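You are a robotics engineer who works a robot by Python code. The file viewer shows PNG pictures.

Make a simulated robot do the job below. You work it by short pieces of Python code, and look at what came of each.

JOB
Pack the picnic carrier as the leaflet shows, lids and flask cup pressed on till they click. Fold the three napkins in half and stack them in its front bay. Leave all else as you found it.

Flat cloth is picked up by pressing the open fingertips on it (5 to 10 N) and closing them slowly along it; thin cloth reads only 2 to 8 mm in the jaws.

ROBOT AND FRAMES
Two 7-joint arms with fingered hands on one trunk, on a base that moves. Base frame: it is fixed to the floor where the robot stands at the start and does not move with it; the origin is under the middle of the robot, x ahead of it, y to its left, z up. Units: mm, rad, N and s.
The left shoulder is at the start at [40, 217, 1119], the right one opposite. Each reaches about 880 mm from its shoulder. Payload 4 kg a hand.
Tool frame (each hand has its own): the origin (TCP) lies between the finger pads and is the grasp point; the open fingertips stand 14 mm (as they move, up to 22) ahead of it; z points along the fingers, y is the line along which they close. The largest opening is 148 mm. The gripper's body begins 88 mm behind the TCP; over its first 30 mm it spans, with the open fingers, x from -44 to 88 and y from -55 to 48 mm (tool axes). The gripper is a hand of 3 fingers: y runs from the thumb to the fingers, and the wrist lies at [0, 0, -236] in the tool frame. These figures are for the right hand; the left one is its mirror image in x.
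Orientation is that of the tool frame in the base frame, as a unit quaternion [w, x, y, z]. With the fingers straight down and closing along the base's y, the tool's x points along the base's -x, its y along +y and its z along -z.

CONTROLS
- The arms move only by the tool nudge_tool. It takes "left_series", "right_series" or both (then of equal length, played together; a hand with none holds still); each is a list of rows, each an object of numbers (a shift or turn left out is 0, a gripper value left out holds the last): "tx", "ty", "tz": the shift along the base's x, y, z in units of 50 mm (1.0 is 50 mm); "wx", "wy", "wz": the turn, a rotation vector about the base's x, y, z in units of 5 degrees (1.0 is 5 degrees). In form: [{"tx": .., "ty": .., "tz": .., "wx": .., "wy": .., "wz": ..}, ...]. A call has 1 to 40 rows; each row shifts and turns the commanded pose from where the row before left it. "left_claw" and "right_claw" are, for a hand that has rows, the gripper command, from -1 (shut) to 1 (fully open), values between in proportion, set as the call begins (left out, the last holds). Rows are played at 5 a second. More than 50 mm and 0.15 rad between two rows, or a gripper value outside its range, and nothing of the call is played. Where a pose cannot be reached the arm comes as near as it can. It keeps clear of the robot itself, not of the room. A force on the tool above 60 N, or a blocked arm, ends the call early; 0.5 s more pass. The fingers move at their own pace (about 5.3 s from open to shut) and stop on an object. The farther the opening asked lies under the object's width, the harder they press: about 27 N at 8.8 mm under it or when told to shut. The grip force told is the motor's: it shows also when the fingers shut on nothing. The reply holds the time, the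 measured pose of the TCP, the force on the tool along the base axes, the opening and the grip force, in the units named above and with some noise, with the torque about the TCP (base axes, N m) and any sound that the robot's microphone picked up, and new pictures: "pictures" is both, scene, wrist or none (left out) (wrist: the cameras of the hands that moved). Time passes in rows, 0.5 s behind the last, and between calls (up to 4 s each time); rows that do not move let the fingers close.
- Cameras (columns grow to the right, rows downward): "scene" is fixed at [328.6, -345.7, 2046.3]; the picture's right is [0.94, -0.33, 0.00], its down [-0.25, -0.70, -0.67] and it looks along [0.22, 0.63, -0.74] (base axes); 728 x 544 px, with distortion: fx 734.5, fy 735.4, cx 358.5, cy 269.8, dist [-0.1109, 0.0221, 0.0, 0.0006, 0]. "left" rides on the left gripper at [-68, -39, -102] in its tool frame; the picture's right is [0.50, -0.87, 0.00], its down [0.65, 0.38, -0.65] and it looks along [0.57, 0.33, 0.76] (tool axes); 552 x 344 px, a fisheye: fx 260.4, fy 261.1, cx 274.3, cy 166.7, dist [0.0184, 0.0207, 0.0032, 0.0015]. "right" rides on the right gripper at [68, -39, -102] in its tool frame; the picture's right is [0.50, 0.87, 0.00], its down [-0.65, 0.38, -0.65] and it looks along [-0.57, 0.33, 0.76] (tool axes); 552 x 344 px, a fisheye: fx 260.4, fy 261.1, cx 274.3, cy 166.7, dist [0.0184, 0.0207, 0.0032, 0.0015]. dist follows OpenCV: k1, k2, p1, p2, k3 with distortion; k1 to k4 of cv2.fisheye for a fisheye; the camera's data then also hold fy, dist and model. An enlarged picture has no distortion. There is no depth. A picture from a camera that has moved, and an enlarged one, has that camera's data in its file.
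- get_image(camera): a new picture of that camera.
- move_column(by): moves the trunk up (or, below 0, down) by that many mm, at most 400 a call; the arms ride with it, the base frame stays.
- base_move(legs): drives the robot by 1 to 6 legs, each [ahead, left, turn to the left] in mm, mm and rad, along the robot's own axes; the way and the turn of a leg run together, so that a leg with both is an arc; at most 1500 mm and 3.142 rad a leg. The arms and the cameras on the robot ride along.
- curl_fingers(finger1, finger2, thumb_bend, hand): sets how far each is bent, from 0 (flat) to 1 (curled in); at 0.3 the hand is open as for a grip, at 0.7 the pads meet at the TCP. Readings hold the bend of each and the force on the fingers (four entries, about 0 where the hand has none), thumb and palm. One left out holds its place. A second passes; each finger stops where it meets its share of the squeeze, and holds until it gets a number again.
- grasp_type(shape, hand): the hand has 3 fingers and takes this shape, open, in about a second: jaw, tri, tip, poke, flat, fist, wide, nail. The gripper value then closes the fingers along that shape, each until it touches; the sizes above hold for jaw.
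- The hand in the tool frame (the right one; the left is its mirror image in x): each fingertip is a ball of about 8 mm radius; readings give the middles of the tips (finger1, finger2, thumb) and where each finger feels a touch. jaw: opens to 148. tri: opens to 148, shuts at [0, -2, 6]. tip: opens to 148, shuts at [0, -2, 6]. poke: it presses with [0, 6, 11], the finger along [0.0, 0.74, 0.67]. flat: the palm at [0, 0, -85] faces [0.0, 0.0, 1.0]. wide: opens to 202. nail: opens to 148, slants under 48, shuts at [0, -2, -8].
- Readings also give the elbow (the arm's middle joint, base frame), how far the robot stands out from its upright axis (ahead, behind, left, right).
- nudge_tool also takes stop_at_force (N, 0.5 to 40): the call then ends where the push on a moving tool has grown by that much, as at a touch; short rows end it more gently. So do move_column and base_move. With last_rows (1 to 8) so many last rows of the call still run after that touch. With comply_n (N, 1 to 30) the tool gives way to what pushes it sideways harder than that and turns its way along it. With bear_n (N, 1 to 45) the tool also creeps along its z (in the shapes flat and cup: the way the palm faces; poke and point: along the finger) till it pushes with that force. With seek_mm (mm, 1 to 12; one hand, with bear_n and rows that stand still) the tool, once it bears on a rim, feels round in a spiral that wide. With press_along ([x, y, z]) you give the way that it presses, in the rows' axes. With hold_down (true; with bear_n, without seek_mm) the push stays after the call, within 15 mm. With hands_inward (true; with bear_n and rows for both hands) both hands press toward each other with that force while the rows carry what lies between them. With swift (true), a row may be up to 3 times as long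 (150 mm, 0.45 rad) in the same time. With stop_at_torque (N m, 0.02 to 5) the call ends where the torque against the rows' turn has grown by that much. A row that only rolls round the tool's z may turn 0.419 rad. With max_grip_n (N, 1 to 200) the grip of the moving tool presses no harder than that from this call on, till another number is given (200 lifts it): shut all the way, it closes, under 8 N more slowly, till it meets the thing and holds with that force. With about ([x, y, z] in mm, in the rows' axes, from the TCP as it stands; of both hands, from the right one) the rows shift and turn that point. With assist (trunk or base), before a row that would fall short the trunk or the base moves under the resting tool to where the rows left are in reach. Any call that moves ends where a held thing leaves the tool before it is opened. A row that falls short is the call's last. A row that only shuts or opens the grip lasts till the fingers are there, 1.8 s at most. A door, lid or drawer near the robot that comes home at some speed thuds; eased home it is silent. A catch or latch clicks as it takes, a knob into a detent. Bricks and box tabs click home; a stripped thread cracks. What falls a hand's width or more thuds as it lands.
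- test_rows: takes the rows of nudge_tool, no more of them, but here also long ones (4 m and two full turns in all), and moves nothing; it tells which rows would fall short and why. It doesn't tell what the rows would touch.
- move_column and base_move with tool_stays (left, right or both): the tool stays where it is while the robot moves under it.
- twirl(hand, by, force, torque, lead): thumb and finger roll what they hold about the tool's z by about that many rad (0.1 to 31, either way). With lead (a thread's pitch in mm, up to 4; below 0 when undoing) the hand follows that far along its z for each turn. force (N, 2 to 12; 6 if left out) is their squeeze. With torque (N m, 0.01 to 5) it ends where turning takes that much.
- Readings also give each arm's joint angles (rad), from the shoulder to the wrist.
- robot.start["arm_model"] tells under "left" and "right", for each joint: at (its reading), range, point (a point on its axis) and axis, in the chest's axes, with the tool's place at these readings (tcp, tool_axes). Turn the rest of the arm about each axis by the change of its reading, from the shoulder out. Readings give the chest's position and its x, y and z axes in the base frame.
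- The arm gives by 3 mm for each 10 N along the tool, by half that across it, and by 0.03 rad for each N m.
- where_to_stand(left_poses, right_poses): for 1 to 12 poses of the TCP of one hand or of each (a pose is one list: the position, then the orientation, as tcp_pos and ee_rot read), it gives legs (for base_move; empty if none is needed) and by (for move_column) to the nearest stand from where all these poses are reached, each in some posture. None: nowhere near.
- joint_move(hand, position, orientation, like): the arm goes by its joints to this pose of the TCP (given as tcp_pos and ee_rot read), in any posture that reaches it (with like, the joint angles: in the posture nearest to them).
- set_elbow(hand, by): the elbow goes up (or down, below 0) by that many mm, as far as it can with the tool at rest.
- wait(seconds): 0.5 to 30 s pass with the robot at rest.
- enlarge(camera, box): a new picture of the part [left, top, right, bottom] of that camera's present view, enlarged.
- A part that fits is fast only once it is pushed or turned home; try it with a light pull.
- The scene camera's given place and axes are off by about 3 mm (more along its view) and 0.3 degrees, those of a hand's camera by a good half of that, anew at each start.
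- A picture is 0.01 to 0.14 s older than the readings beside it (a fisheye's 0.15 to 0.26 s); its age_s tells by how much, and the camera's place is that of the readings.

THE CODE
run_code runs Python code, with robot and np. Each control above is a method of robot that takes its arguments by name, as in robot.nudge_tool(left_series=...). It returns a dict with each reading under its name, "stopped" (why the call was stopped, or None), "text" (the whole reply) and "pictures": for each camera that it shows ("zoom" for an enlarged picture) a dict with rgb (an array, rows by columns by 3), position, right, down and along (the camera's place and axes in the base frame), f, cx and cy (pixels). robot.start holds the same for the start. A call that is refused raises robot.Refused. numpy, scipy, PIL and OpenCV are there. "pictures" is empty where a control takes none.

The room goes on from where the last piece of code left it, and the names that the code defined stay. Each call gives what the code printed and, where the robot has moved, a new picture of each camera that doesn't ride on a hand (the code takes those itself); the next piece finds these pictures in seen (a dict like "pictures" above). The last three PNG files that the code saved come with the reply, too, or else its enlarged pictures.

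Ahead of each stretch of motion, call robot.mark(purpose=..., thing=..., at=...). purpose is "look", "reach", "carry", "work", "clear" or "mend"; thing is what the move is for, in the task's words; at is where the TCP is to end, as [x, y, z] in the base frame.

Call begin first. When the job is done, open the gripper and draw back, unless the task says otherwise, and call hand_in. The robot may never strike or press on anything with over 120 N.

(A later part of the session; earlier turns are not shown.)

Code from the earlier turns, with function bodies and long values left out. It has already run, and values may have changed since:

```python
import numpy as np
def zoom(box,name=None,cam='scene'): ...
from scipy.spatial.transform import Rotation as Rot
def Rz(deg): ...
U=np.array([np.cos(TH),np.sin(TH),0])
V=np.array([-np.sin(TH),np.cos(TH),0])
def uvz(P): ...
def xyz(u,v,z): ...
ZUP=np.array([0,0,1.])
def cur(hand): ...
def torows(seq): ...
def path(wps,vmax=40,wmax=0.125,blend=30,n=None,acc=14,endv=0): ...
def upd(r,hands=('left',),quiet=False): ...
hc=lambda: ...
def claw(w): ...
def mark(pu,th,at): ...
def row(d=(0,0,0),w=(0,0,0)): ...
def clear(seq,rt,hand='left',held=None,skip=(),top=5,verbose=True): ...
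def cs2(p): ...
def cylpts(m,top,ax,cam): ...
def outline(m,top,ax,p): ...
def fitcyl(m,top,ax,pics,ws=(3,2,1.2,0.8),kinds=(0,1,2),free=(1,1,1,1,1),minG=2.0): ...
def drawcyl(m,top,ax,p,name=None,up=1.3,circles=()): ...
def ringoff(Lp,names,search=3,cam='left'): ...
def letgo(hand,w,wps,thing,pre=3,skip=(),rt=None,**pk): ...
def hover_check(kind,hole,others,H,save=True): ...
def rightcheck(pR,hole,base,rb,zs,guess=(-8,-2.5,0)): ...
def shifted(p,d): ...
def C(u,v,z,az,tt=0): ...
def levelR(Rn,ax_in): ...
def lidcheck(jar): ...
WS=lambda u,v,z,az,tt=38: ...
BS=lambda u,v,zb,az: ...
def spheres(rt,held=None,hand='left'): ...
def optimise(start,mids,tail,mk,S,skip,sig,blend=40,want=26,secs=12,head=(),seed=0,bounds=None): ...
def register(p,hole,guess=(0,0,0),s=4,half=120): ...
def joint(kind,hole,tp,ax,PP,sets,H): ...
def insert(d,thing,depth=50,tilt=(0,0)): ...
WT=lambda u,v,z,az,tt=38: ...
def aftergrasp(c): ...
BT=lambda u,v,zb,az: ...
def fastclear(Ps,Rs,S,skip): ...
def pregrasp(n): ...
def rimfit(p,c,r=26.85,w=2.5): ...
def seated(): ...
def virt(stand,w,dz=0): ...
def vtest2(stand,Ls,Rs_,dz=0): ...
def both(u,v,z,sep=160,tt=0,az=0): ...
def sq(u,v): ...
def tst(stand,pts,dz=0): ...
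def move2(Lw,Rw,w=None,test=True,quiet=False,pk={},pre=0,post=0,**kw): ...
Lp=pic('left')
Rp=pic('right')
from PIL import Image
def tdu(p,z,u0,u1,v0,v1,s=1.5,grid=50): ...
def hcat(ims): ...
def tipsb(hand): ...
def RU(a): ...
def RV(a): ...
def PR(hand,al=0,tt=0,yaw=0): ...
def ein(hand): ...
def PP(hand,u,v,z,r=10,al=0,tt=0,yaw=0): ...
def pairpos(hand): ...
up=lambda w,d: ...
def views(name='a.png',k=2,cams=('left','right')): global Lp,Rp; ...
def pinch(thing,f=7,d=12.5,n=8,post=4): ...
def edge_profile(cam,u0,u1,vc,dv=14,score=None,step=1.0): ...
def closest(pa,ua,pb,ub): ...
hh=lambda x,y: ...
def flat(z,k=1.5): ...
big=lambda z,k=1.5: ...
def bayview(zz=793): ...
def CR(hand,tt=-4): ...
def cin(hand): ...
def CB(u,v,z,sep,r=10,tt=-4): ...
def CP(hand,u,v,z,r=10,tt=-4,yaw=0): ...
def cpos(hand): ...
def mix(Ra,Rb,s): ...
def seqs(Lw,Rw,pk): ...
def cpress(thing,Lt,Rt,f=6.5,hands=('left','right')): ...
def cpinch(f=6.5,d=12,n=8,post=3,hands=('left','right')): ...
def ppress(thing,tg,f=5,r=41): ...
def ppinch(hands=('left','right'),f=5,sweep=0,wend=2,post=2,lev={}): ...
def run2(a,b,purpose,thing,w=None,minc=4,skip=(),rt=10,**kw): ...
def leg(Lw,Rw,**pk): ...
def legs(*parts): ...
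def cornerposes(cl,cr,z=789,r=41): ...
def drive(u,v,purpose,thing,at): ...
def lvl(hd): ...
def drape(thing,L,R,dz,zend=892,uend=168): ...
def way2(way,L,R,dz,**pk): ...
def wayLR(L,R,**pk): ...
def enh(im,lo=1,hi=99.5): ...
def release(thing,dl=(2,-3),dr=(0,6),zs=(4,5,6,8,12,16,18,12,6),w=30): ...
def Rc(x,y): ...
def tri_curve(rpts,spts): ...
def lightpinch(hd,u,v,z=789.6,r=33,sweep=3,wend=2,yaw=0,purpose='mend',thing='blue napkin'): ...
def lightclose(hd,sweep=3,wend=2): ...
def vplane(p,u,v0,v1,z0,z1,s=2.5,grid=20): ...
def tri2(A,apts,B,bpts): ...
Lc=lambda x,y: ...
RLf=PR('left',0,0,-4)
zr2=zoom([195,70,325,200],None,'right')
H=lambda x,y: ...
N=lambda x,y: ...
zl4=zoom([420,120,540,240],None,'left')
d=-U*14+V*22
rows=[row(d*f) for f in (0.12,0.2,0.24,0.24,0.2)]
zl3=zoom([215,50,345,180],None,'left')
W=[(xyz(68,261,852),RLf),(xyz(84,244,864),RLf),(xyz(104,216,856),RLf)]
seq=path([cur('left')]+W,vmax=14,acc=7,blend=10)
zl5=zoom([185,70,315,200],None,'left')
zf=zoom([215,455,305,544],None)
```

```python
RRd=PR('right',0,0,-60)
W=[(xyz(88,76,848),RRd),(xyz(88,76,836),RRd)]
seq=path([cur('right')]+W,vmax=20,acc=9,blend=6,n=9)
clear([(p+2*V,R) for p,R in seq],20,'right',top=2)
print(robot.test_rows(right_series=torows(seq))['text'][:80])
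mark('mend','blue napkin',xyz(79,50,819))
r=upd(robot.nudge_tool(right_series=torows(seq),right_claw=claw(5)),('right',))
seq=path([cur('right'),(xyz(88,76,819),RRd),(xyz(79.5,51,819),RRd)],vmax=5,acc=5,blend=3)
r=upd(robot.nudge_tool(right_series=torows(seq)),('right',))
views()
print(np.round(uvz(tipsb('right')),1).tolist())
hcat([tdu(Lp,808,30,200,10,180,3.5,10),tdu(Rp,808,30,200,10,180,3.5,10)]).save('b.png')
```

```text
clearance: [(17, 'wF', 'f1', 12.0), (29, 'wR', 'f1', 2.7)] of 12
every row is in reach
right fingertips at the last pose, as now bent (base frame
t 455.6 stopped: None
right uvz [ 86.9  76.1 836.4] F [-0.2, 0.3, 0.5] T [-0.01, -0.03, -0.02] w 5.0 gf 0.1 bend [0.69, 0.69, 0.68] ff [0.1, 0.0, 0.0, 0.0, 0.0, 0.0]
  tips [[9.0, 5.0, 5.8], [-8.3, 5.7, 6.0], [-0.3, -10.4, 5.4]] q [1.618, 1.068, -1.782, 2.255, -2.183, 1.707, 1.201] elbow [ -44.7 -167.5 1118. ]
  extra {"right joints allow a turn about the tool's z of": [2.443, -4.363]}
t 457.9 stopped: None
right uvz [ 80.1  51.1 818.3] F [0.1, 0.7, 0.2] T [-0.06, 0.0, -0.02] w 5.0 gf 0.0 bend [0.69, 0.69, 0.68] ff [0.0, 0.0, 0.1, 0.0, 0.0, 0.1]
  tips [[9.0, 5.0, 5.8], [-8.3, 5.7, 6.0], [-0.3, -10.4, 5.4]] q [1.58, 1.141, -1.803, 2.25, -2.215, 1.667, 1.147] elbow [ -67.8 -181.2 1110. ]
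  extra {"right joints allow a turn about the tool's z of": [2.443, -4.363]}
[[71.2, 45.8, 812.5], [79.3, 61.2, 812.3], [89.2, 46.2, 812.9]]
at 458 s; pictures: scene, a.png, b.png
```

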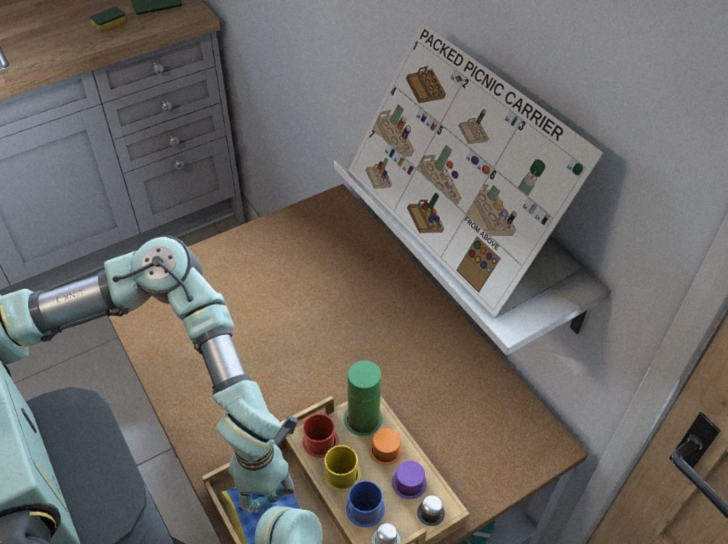

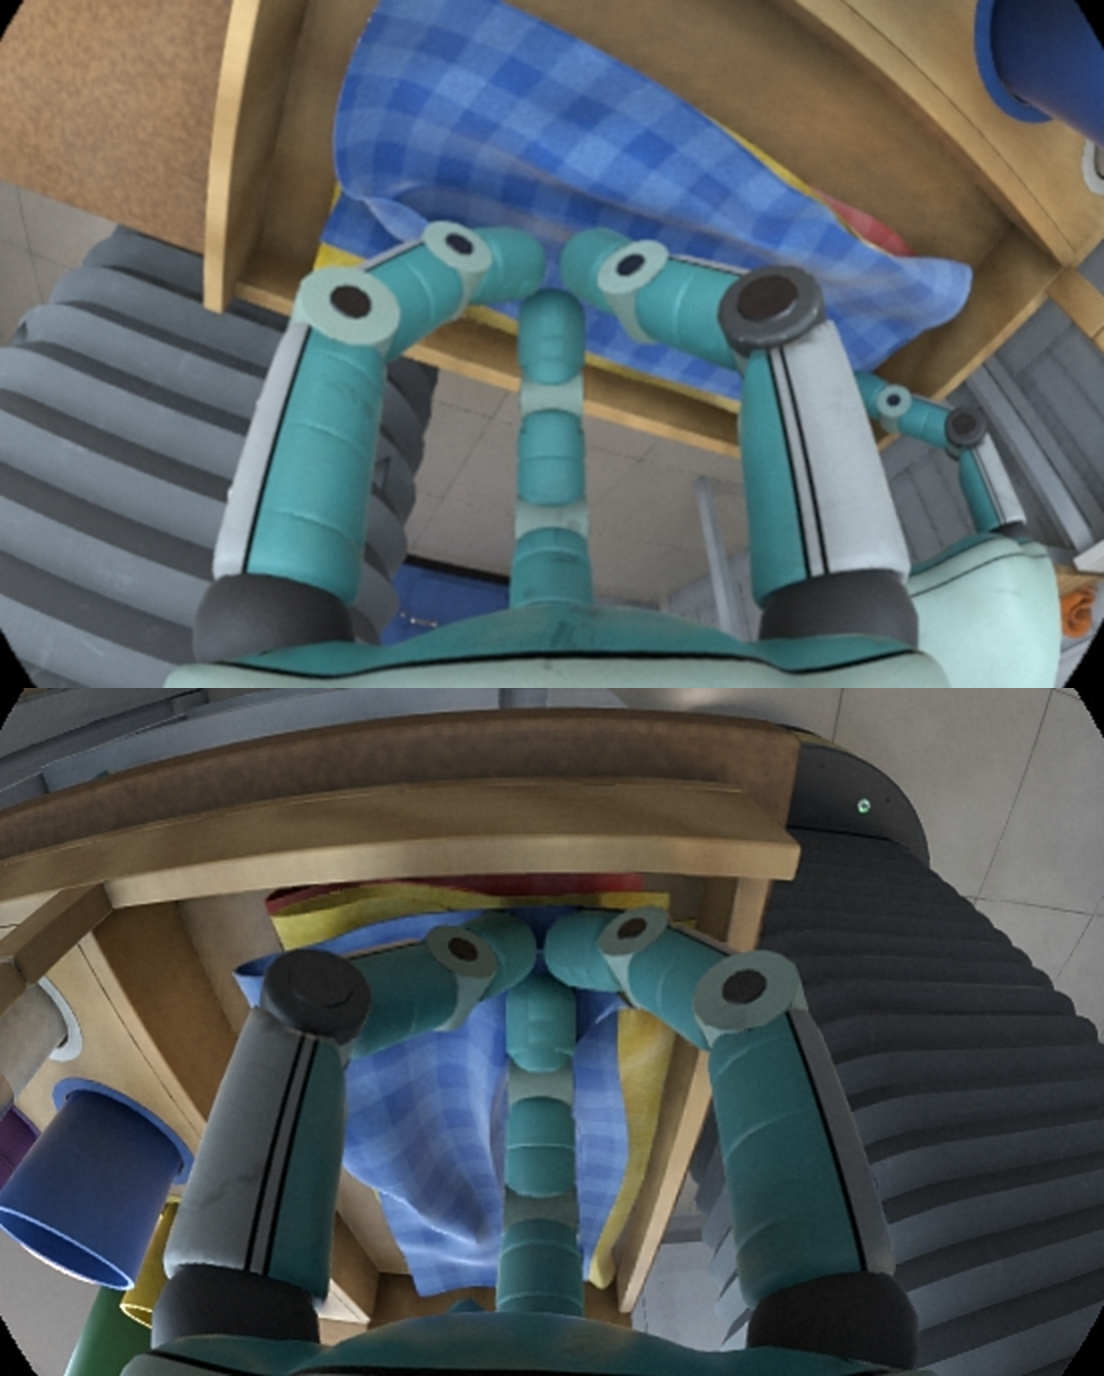

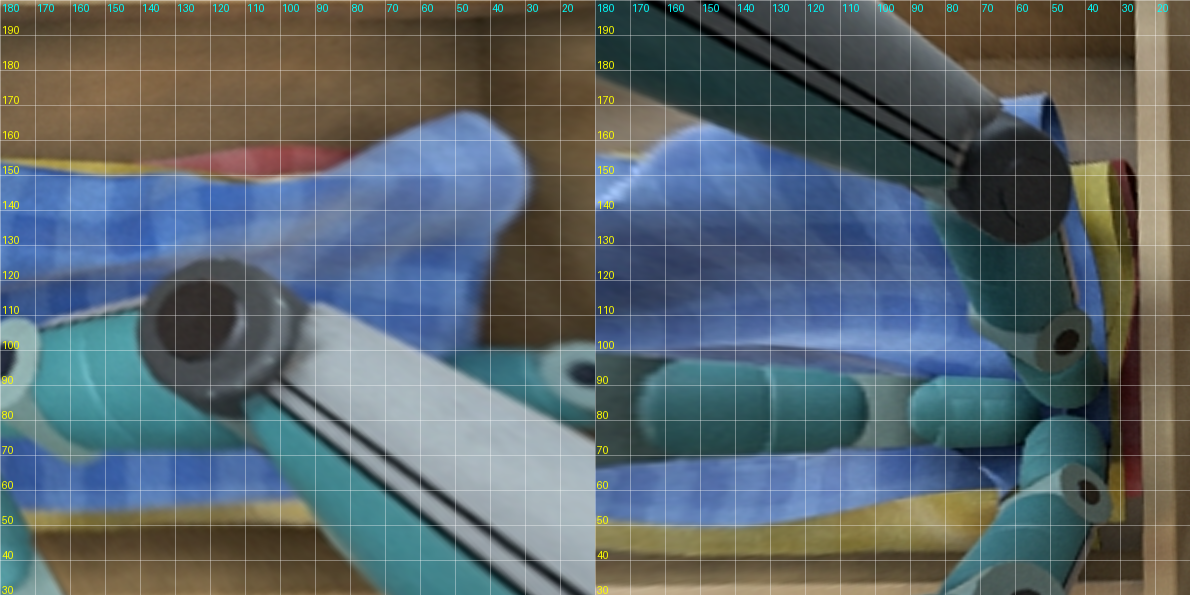

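```python
W=[(xyz(81,52,850),RRd),(xyz(92,50,915),PR('right',0,0,-45))]
seq=path([cur('right')]+W,vmax=16,acc=7,blend=15)
mark('clear','blue napkin',W[-1][0])
ra=torows(seq)
r=upd(robot.nudge_tool(right_series=ra[:3]),('right',),quiet=True) if False else None
print([np.round(uvz(p)[2]) for p,R in seq])
print([clear([(p+2*V,R)]*2,10+max(0,i-1)*2.8,'right',verbose=False)[0][:3] for i,(p,R) in enumerate(seq)])
r=upd(robot.nudge_tool(right_series=ra,right_claw=claw(40)),('right',))
views()
hcat([tdu(Lp,808,30,200,10,180,3.5,10),tdu(Rp,808,30,200,10,180,3.5,10)]).save('b.png')
zf=zoom([215,455,305,544],'c.png')
```

```text
[np.float64(818.0), np.float64(823.0), np.float64(834.0), np.float64(849.0), np.float64(864.0), np.float64(879.0), np.float64(893.0), np.float64(905.0), np.float64(912.0), np.float64(915.0)]
[(7, 'wR', 'f1'), (9, 'wR', 'f1'), (11, 'wR', 'f1'), (16, 'wR', 'f1'), (26, 'wR', 'f1'), (38, 'wR', 'f1'), (51, 'wR', 'f1'), (62, 'hR', 'th'), (63, 'hR', 'th'), (62, 'hR', 'th')]
t 460.3 stopped: None
right uvz [ 92.   49.8 915.1] F [-0.2, 0.4, -0.5] T [-0.04, -0.05, -0.02] w 39.8 gf 0.1 bend [0.59, 0.59, 0.59] ff [0.1, 0.0, 0.0, 0.0, 0.0, 0.0]
  tips [[23.9, 14.7, 6.1], [-23.8, 14.4, 6.7], [0.6, -28.2, 5.4]] q [1.827, 1.127, -1.761, 2.222, -2.063, 1.871, 0.759] elbow [ -67.4 -179.3 1160. ]
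  extra {"right joints allow a turn about the tool's z of": [2.793, -3.84]}
at 460 s; pictures: scene, a.png, b.png, c.png
```

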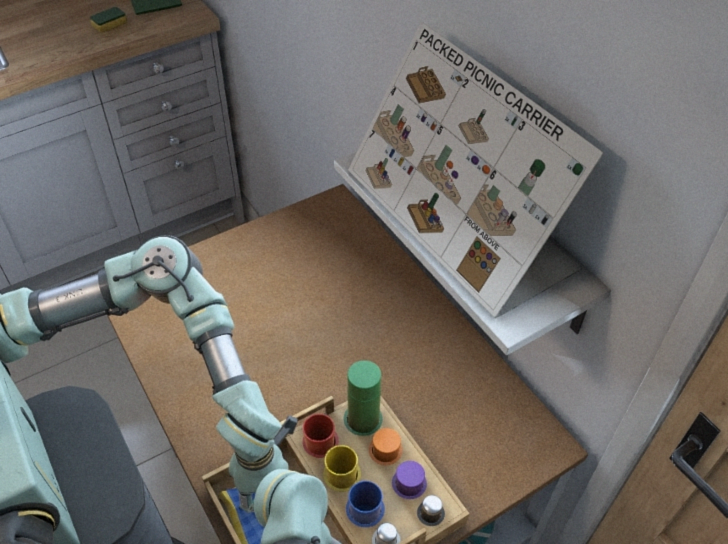

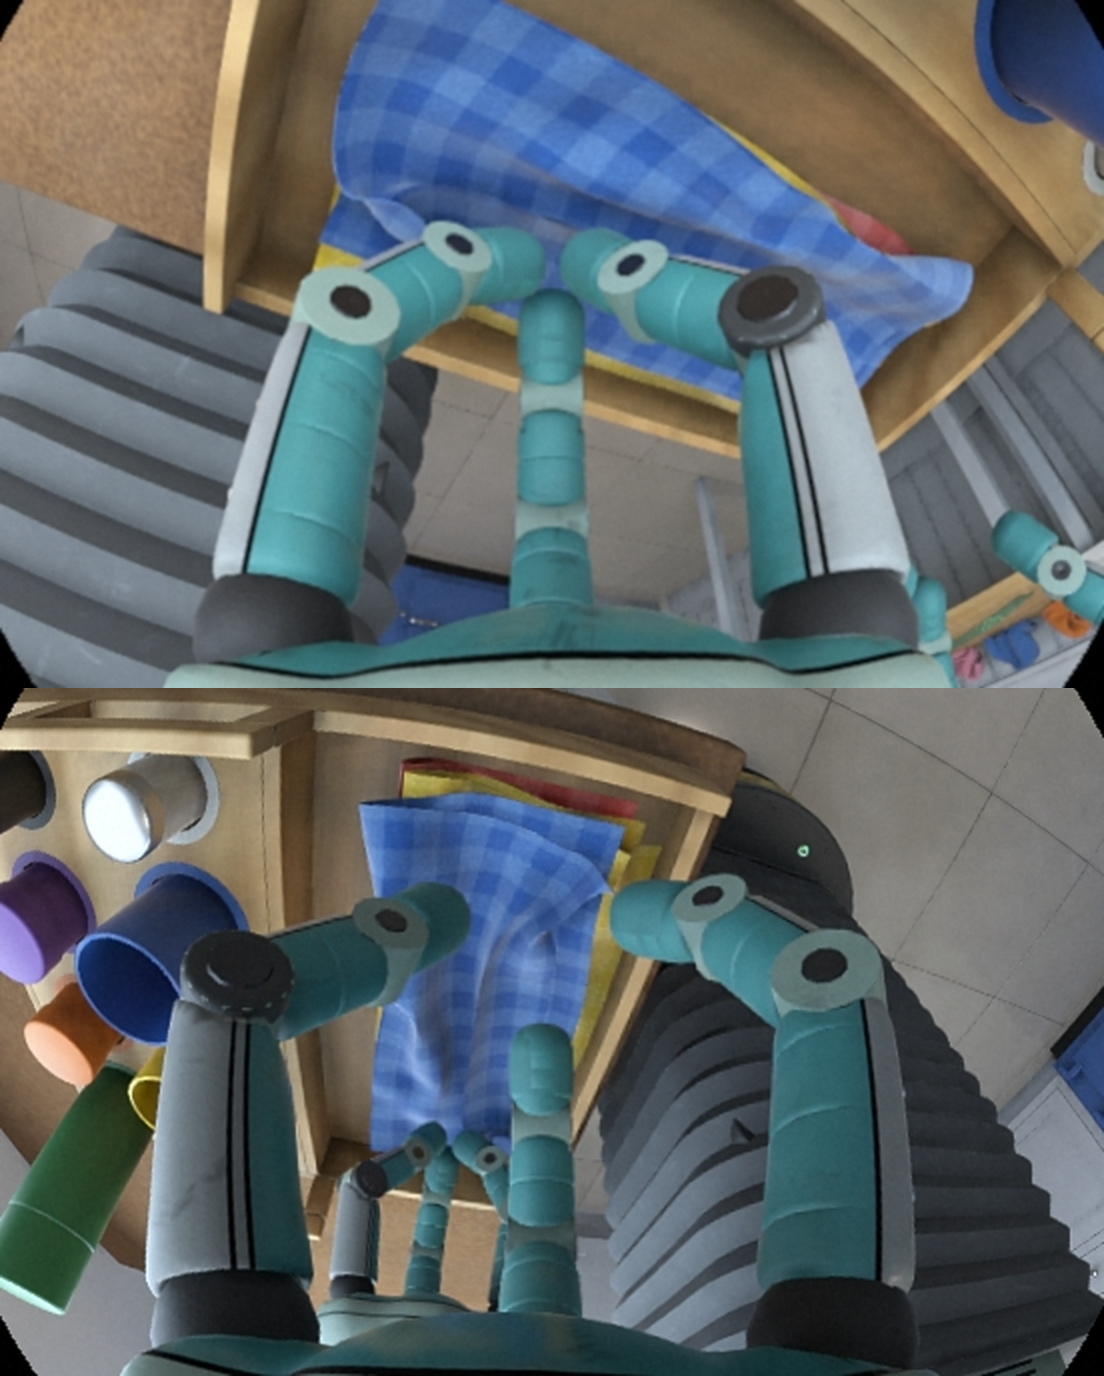

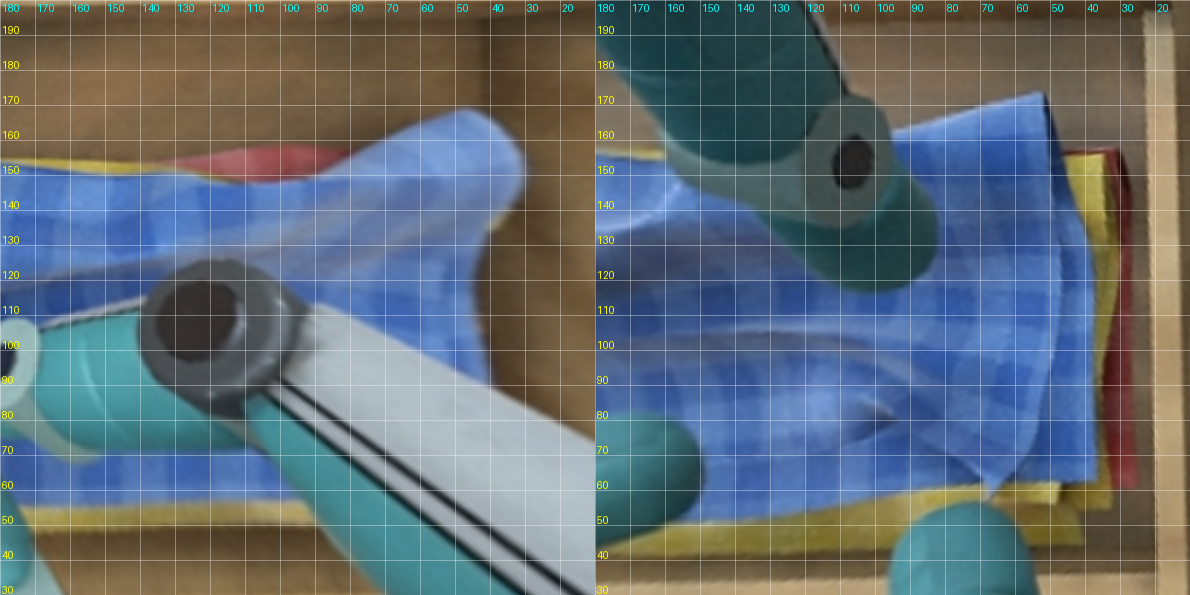

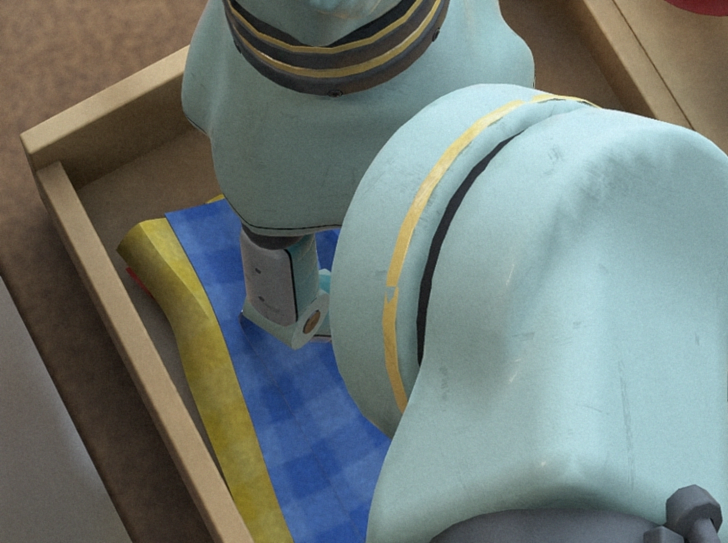

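```python
def scoopR(ang=-50,tilt=30):
    e=U*np.cos(np.radians(ang))+V*np.sin(np.radians(ang)); ax=np.cross(ZUP,e)
    return Rot.from_rotvec(ax*np.radians(tilt)).as_matrix()@PR('left',0,0,ang+30)
def thumbat(u,v,z,R,r=36): return (xyz(u,v,z)-R@np.array([0,-r,6.]),R)
Rs_=scoopR()
for q in ((110,212,842),(108,214,820),(85,243,818),(62,272,816)):
    W=thumbat(*q,Rs_); print(q,np.round(uvz(W[0])),clear([W,W],36,'left',verbose=False)[:3])
W=thumbat(110,212,842,Rs_)
a,b=legs(([(cur('left')[0]*0.5+W[0]*0.5+ZUP*8,mix(cur('left')[1],Rs_,0.5)),W],[(xyz(75,20,945),PR('right',0,0,-45)),(xyz(50,-30,960),PR('right',0,0,-45))],dict(vmax=22,acc=8,blend=20)))
print(len(a))
r=run2(a,b,'mend','blue napkin',w=56,rt=36)
views()
print(np.round(uvz(tipsb('left')),1).tolist())
zl5=zoom([205,60,335,190],None,'left'); zf=zoom([215,455,305,544],None)
hcat([Image.fromarray(zl5['rgb']),Image.fromarray(zf['rgb'])]).save('b.png')
```

```text
(110, 212, 842) [ 92. 234. 865.] [(35, 'wF', 'f2', 1.0), (41, 'ytum', 'cam', 0.0), (42, 'floor', 'th', 0.0)]
(108, 214, 820) [ 90. 236. 843.] [(14, 'wF', 'f2', 1.0), (20, 'floor', 'th', 0.0), (21, 'ytum', 'cam', 0.0)]
(85, 243, 818) [ 67. 265. 841.] [(9, 'wF', 'f2', 1.0), (11, 'wL', 'f1', 1.0), (18, 'floor', 'th', 0.0)]
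(62, 272, 816) [ 44. 294. 839.] [(9, 'wL', 'f1', 1.0), (15, 'wF', 'th', 1.0), (16, 'floor', 'th', 0.0)]
9
  clearance: [(27, 'wF', 'f2', 0.0), (41, 'ytum', 'cam', 8.0)] of 8
  clearance: [(59, 'hR', 'th', 0.0), (72, 'wR', 'f1', 0.0)] of 8
t 462.4 stopped: None
left uvz [ 92.8 233.6 865.5] F [0.6, -0.2, 0.0] T [-0.02, 0.08, 0.03] w 56.8 gf 0.0 bend [0.55, 0.55, 0.54] ff [0.0, 0.1, 0.0, 0.0, 0.0, 0.0]
  tips [[-31.4, 17.7, 6.6], [30.7, 17.7, 6.0], [-0.1, -35.9, 6.3]] q [1.618, -0.4, -1.845, 0.981, -1.976, 2.297, -0.361] elbow [  73.7  404.4 1127. ]
right uvz [ 49.7 -30.1 959.8] F [-0.3, 0.6, -0.1] T [-0.07, -0.06, -0.01] w 55.7 gf 0.0 bend [0.55, 0.55, 0.55] ff [0.0, 0.0, 0.1, 0.0, 0.0, 0.0]
  tips [[31.2, 17.7, 5.9], [-30.9, 18.3, 5.9], [-0.2, -35.3, 5.9]] q [2.019, 1.382, -1.78, 2.231, -2.091, 2.108, 0.405] elbow [-155.3 -215.8 1156. ]
  extra {"left joints allow a turn about the tool's z of": [2.618, -3.665], "right joints allow a turn about the tool's z of": [2.618, -3.491]}
[[104.8, 268.0, 868.7], [57.5, 227.8, 869.1], [110.9, 212.3, 842.1]]
at 462 s; pictures: scene, a.png, b.png
```

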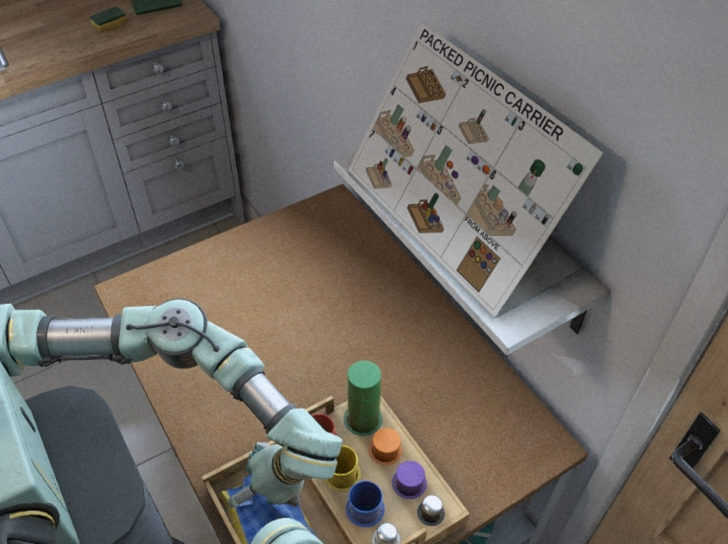

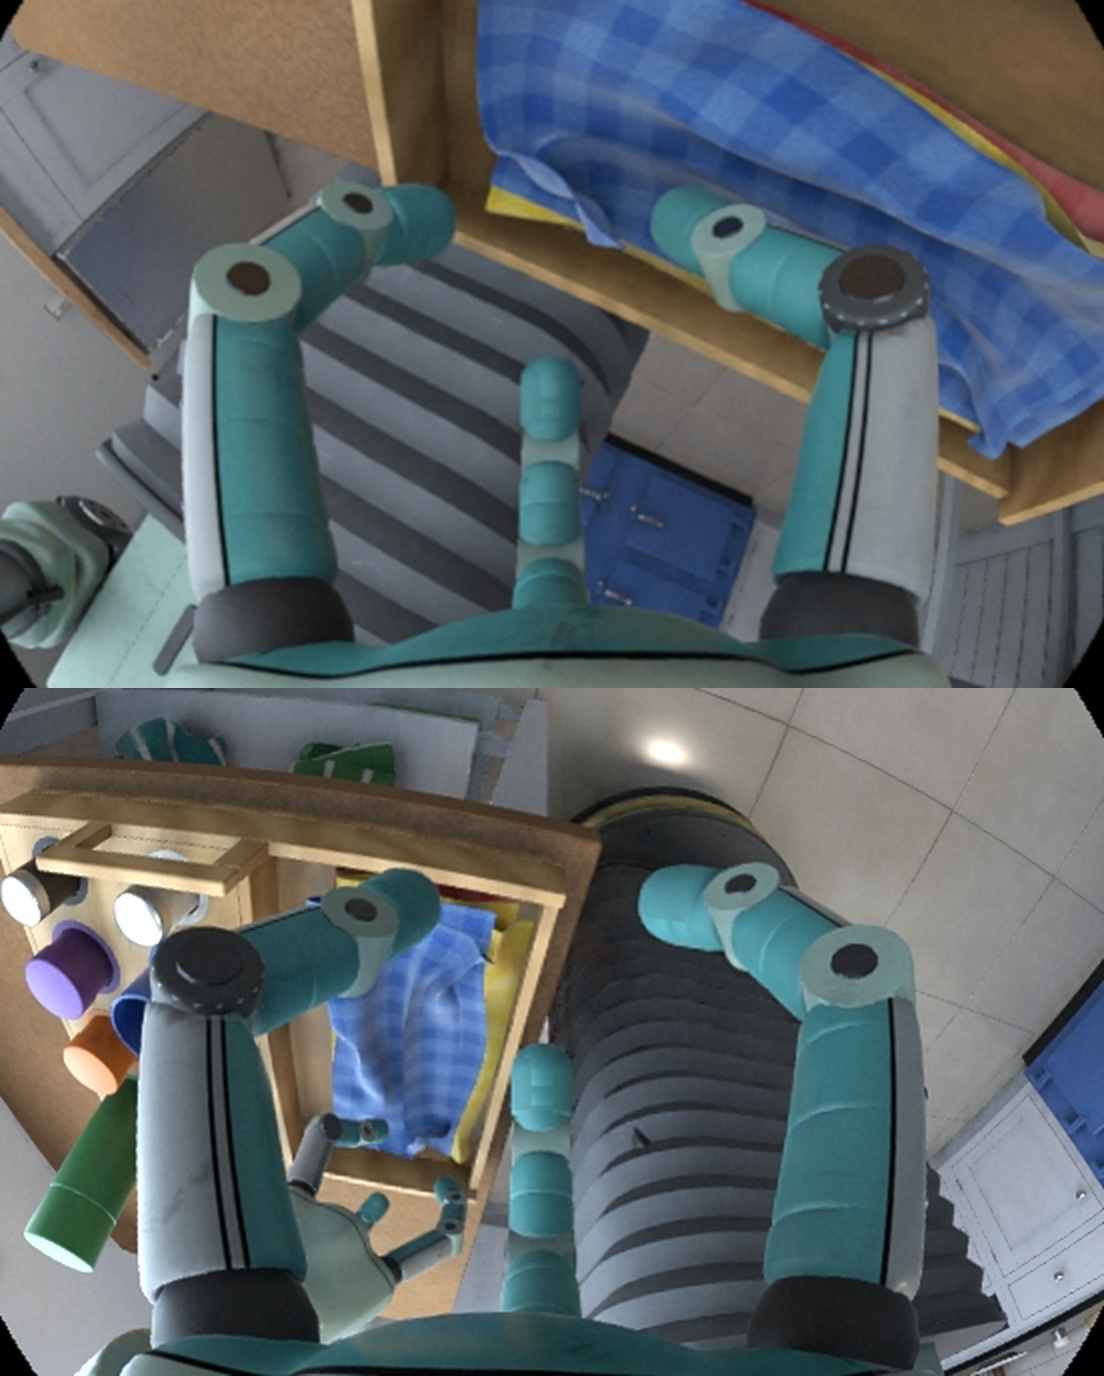

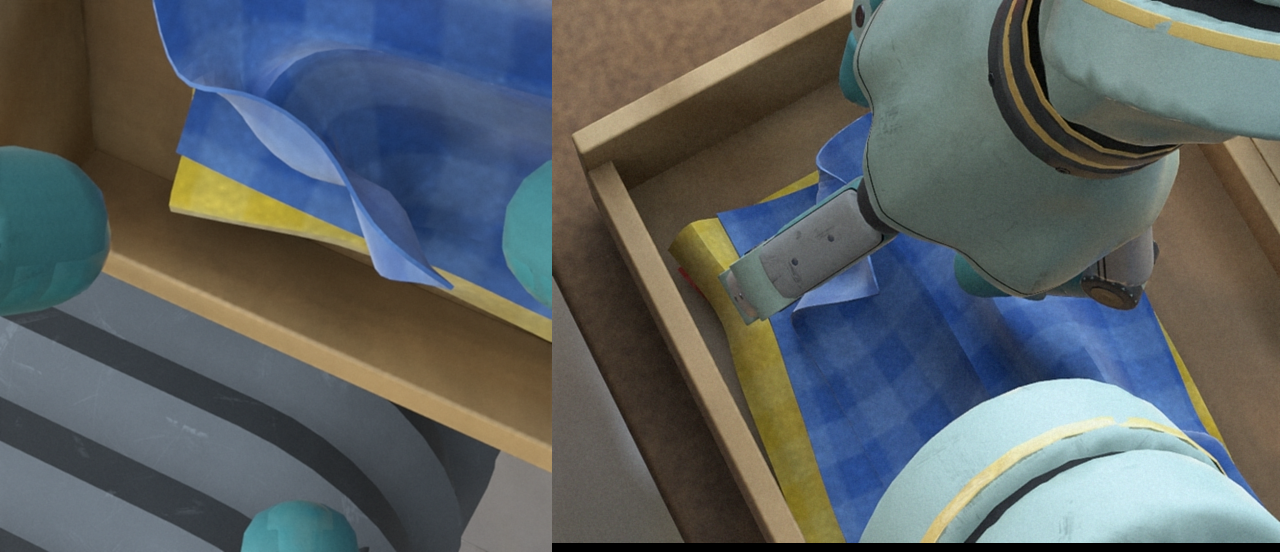

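```python
S2=cs2(zf)
print('corner',closest(S2,(326,294),zl5,(453,288)))
print('hinge end',closest(S2,(242,312),zl5,(381,274)))
print('bottom corner',closest(S2,(167,212),zl5,(177,153)))
tri2(S2,[(318,258),(265,160)],zl5,[(155,0),(185,82),(240,92),(300,125),(345,180),(385,240),(453,288)])
```

```text
corner (array([ 84. , 221.9, 832.2]), np.float64(0.5))
hinge end (array([ 61.7, 236.7, 816.1]), np.float64(1.2))
bottom corner (array([ 56.2, 283.8, 803.8]), np.float64(0.2))
(318, 258) ((array([ 86.8, 234. , 831. ]), np.float64(0.0)), array([383., 237.]))
(265, 160) ((array([ 88.1, 279.3, 813.2]), np.float64(0.0)), array([173.,  49.]))
at 462 s; pictures: none, as the robot has not moved
```

```python
W=[thumbat(104,219,821,scoopR(-50,31)),thumbat(68,245,819,scoopR(-50,33)),thumbat(57,264,815,scoopR(-50,35)),thumbat(54,274,813,scoopR(-50,36))]
seq=path([cur('left')]+W,vmax=8,acc=6,blend=6)
c=clear(seq,36,'left',top=4); ra=torows(seq); tt=robot.test_rows(left_series=ra)['text']; print(tt[:60])
if c[0][0]>=4 and tt.startswith('every'):
    mark('mend','blue napkin',W[-1][0])
    r=upd(robot.nudge_tool(left_series=ra),('left',))
    views(); print(np.round(uvz(tipsb('left')),1).tolist())
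    zl5=zoom([245,40,395,190],None,'left'); zf=zoom([195,455,285,544],None)
    hcat([Image.fromarray(zl5['rgb']),Image.fromarray(zf['rgb'])]).save('b.png')
```

```text
clearance: [(7, 'wF', 'th', 14.0), (9, 'wL', 'f1', 12.0), (13, 'floor', 'th', 13.3), (24, 'table', 'th', 13.3)] of 14
every row is in reach
left fingertips at the last pose, as n
t 465.6 stopped: None
left uvz [ 36.8 293.9 838.8] F [0.6, -0.1, -0.7] T [0.02, 0.13, 0.03] w 56.8 gf 0.0 bend [0.55, 0.55, 0.54] ff [0.0, 0.1, 0.1, 0.0, 0.0, 0.0]
  tips [[-31.4, 17.7, 6.6], [30.7, 17.7, 6.0], [-0.1, -35.9, 6.3]] q [1.536, -0.234, -1.826, 1.358, -1.967, 2.265, -0.11] elbow [  96.   460.1 1100. ]
  extra {"left joints allow a turn about the tool's z of": [2.793, -3.491]}
[[49.2, 328.0, 843.8], [1.8, 287.8, 844.4], [53.1, 274.5, 812.6]]
at 466 s; pictures: scene, a.png, b.png
```

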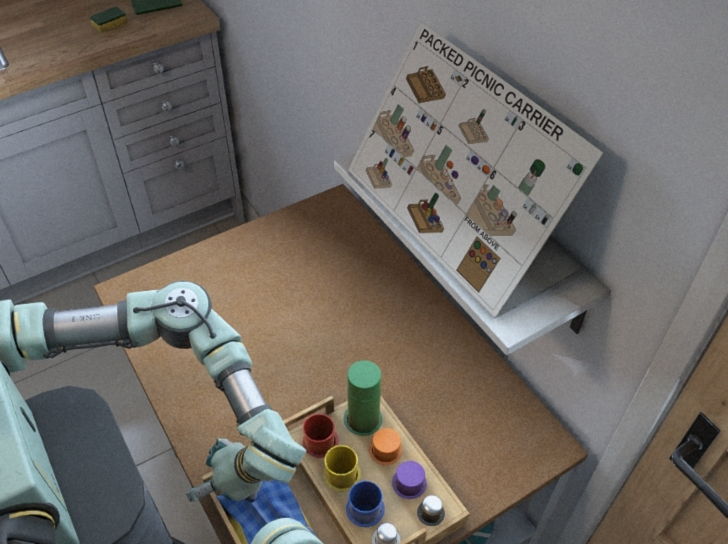

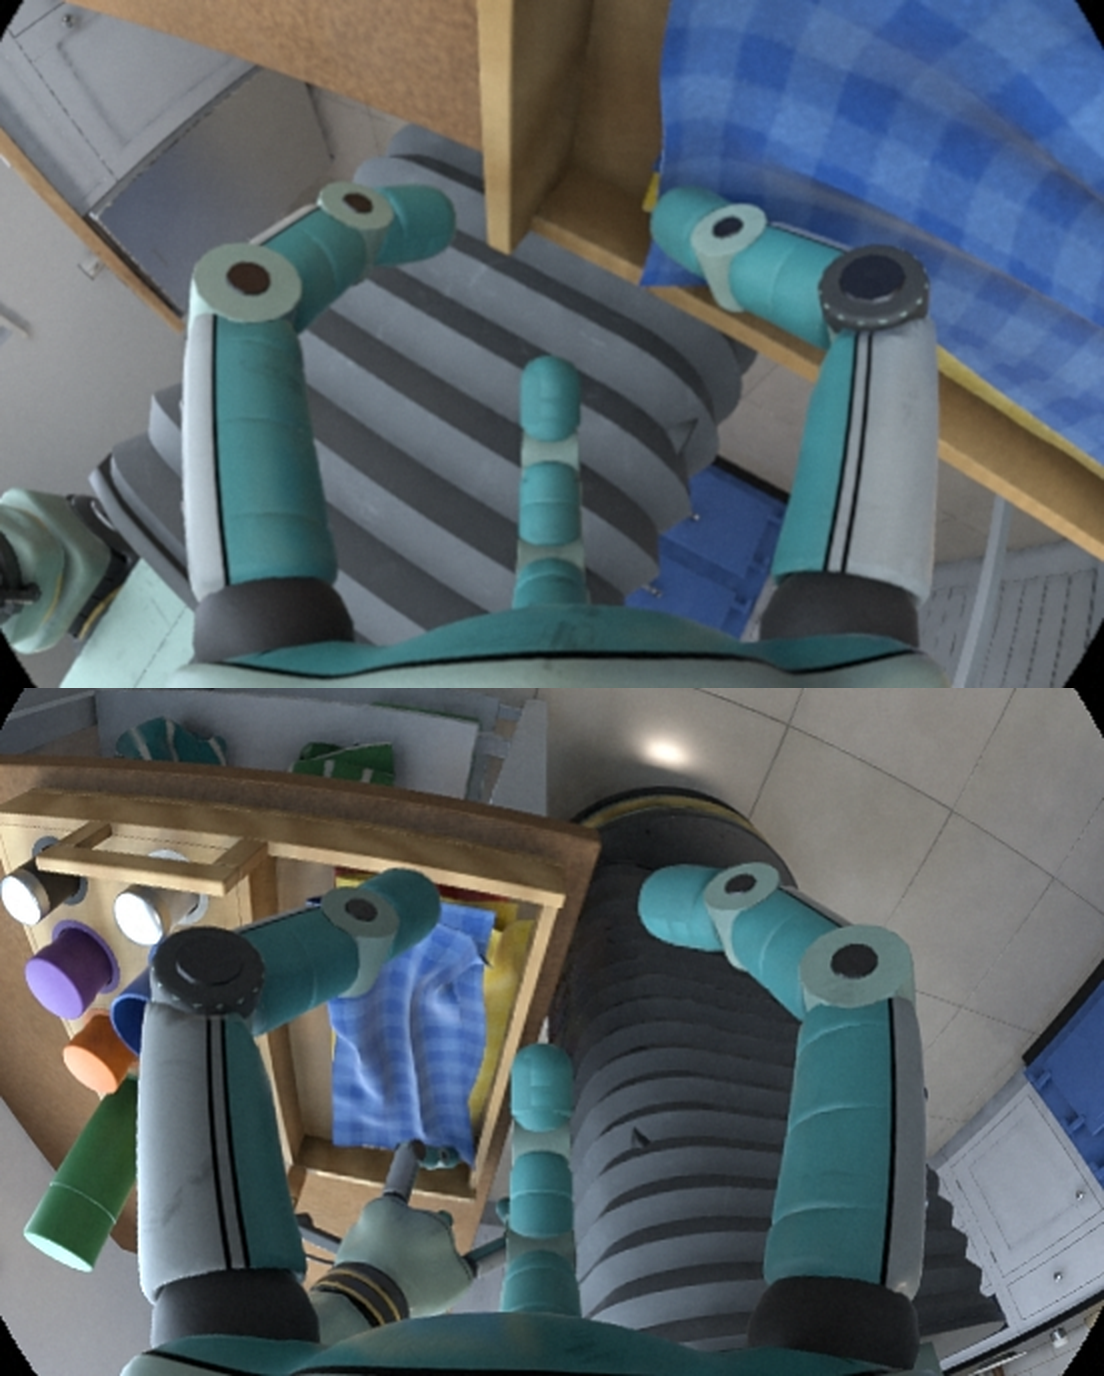

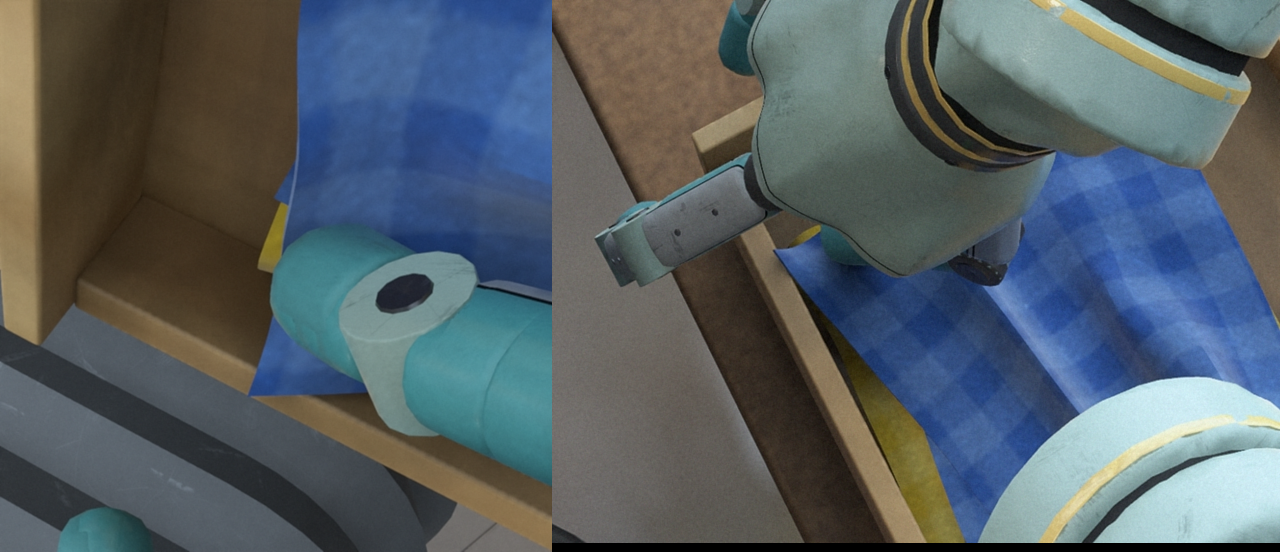

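```python
R36=cur('left')[1]
W=[thumbat(68,276,812.5,R36)]
s1=path([cur('left')]+W,vmax=5,acc=5)
s2=path([s1[-1],(s1[-1][0]+ZUP*35,R36),(xyz(50,345,950),RV(10)@PR('left',0,0,-10))],vmax=22,acc=7,blend=20)
seq=s1+s2[1:]
c=clear(seq,36,'left',top=4); ra=torows(seq); tt=robot.test_rows(left_series=ra)['text']; print(tt[:60])
if c[0][0]>=4 and tt.startswith('every'):
    mark('clear','blue napkin',seq[-1][0])
    r=upd(robot.nudge_tool(left_series=ra),('left',))
    views()
    zf=zoom([190,430,340,544],'c.png')
    hcat([tdu(Lp,810,20,220,10,330,2.2,20),tdu(Rp,810,20,220,10,330,2.2,20)]).save('b.png')
```

```text
clearance: [(6, 'wF', 'th', 0.0), (10, 'wL', 'f1', 1.0), (13, 'floor', 'th', 4.0), (24, 'table', 'th', 4.0)] of 14
every row is in reach
left fingertips at the last pose, as n
t 468.8 stopped: None
left uvz [ 50.1 344.9 949.5] F [0.7, -0.1, -0.4] T [0.0, 0.1, -0.03] w 56.8 gf 0.1 bend [0.55, 0.55, 0.54] ff [0.0, 0.1, 0.0, 0.0, 0.0, 0.1]
  tips [[-31.4, 17.7, 6.6], [30.7, 17.7, 6.0], [-0.1, -35.9, 6.3]] q [1.593, 0.206, -1.375, 1.967, -2.033, 2.126, 0.363] elbow [ 109.5  619.5 1132. ]
  extra {"left joints allow a turn about the tool's z of": [3.316, -3.142]}
at 469 s; pictures: scene, a.png, c.png, b.png
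```

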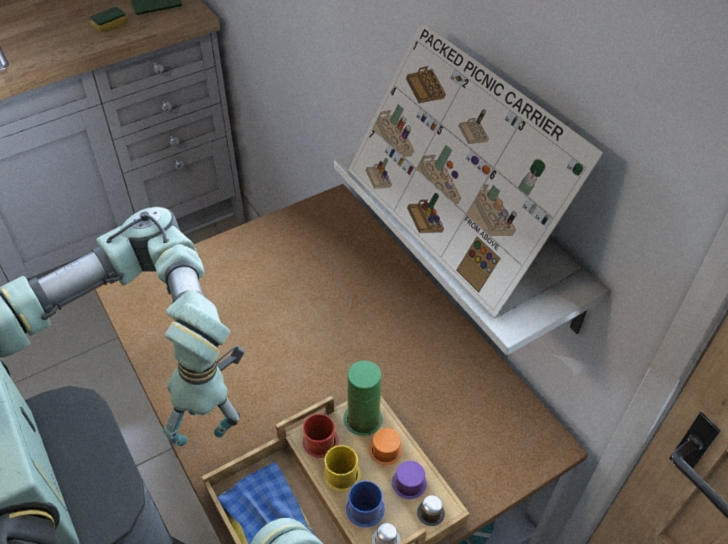

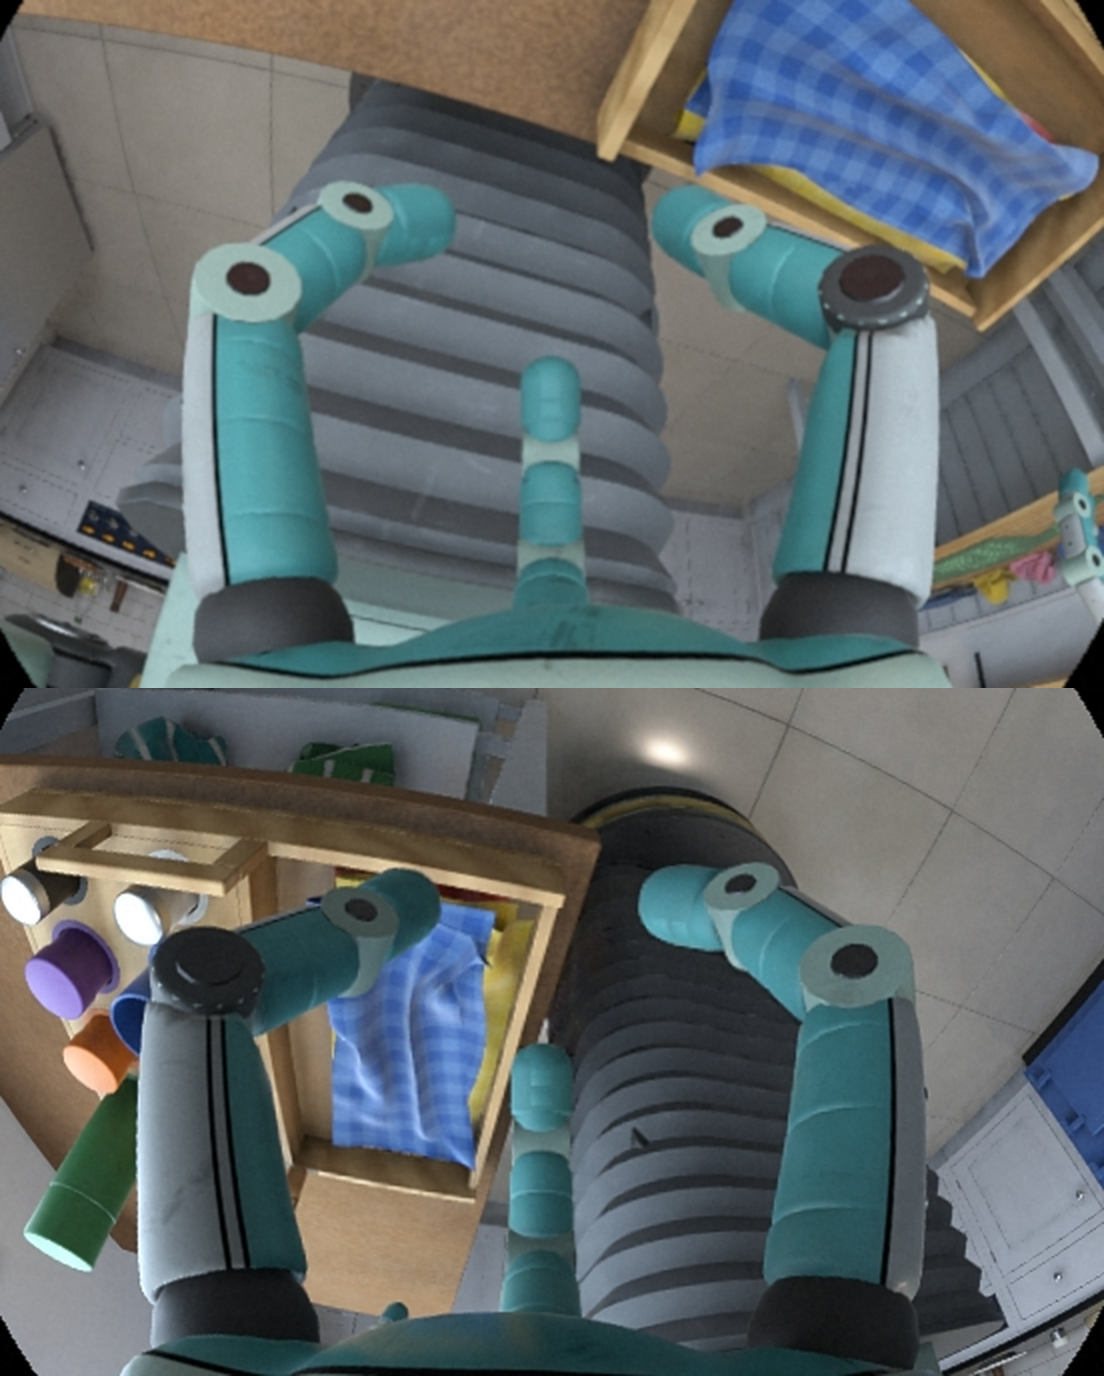

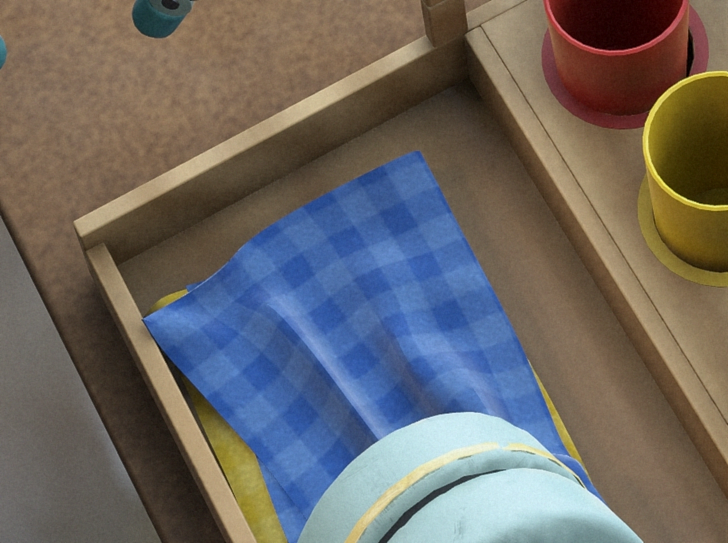

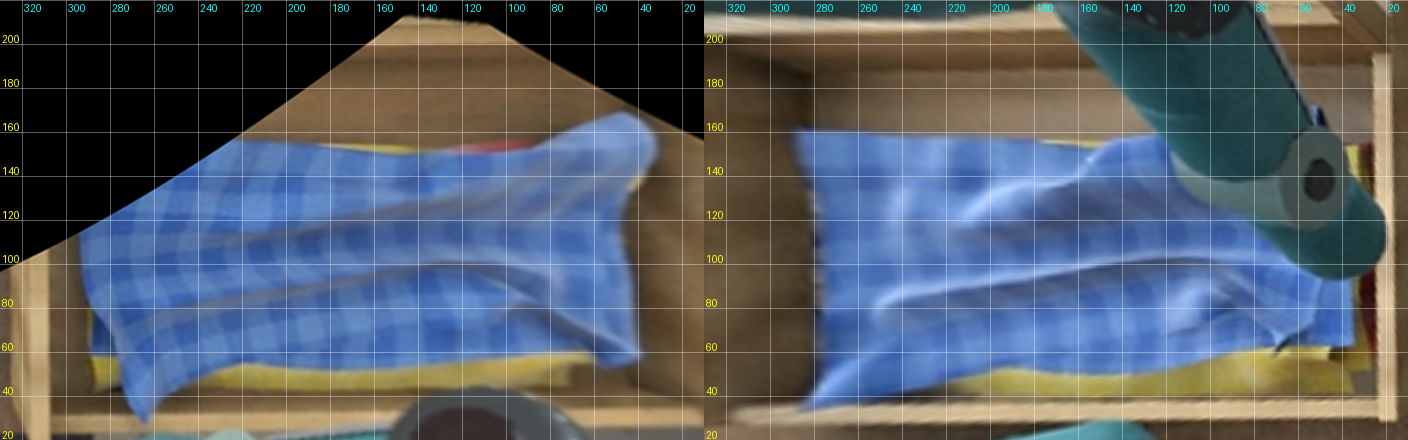

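```python
S2=cs2(zf)
print('top-left corner',closest(S2,(143,319),Lp,hh(701,176)),closest(Lp,hh(701,176),Rp,hh(472,1166-688)))
print('bottom-left corner',closest(S2,(187,286),Lp,hh(686,108)))
print('top-right corner',closest(Lp,hh(979,279),Rp,hh(490,963-688)))
print('fold left end',closest(S2,(421,151),Rp,hh(333,1143-688)))
print('fold right end',closest(Lp,hh(1098,160),Rp,hh(308,900-688)))
zl6=zoom([325,0,552,170],'a.png','left'); zr6=zoom([150,80,290,260],'b.png','right')
zoom([180,340,490,544],'c.png');
```

```text
top-left corner (array([ 34.4, 268.7, 823.8]), np.float64(1.3)) (array([ 35.4, 266.6, 819.7]), np.float64(4.4))
bottom-left corner (array([ 55.4, 284.3, 800.5]), np.float64(0.1))
top-right corner (array([ 60.1,  59. , 823.7]), np.float64(1.1))
fold left end (array([158.8, 283. , 811.9]), np.float64(1.3))
fold right end (array([168.1,  48.2, 813.7]), np.float64(1.6))
at 469 s; pictures: a.png, b.png, c.png
```

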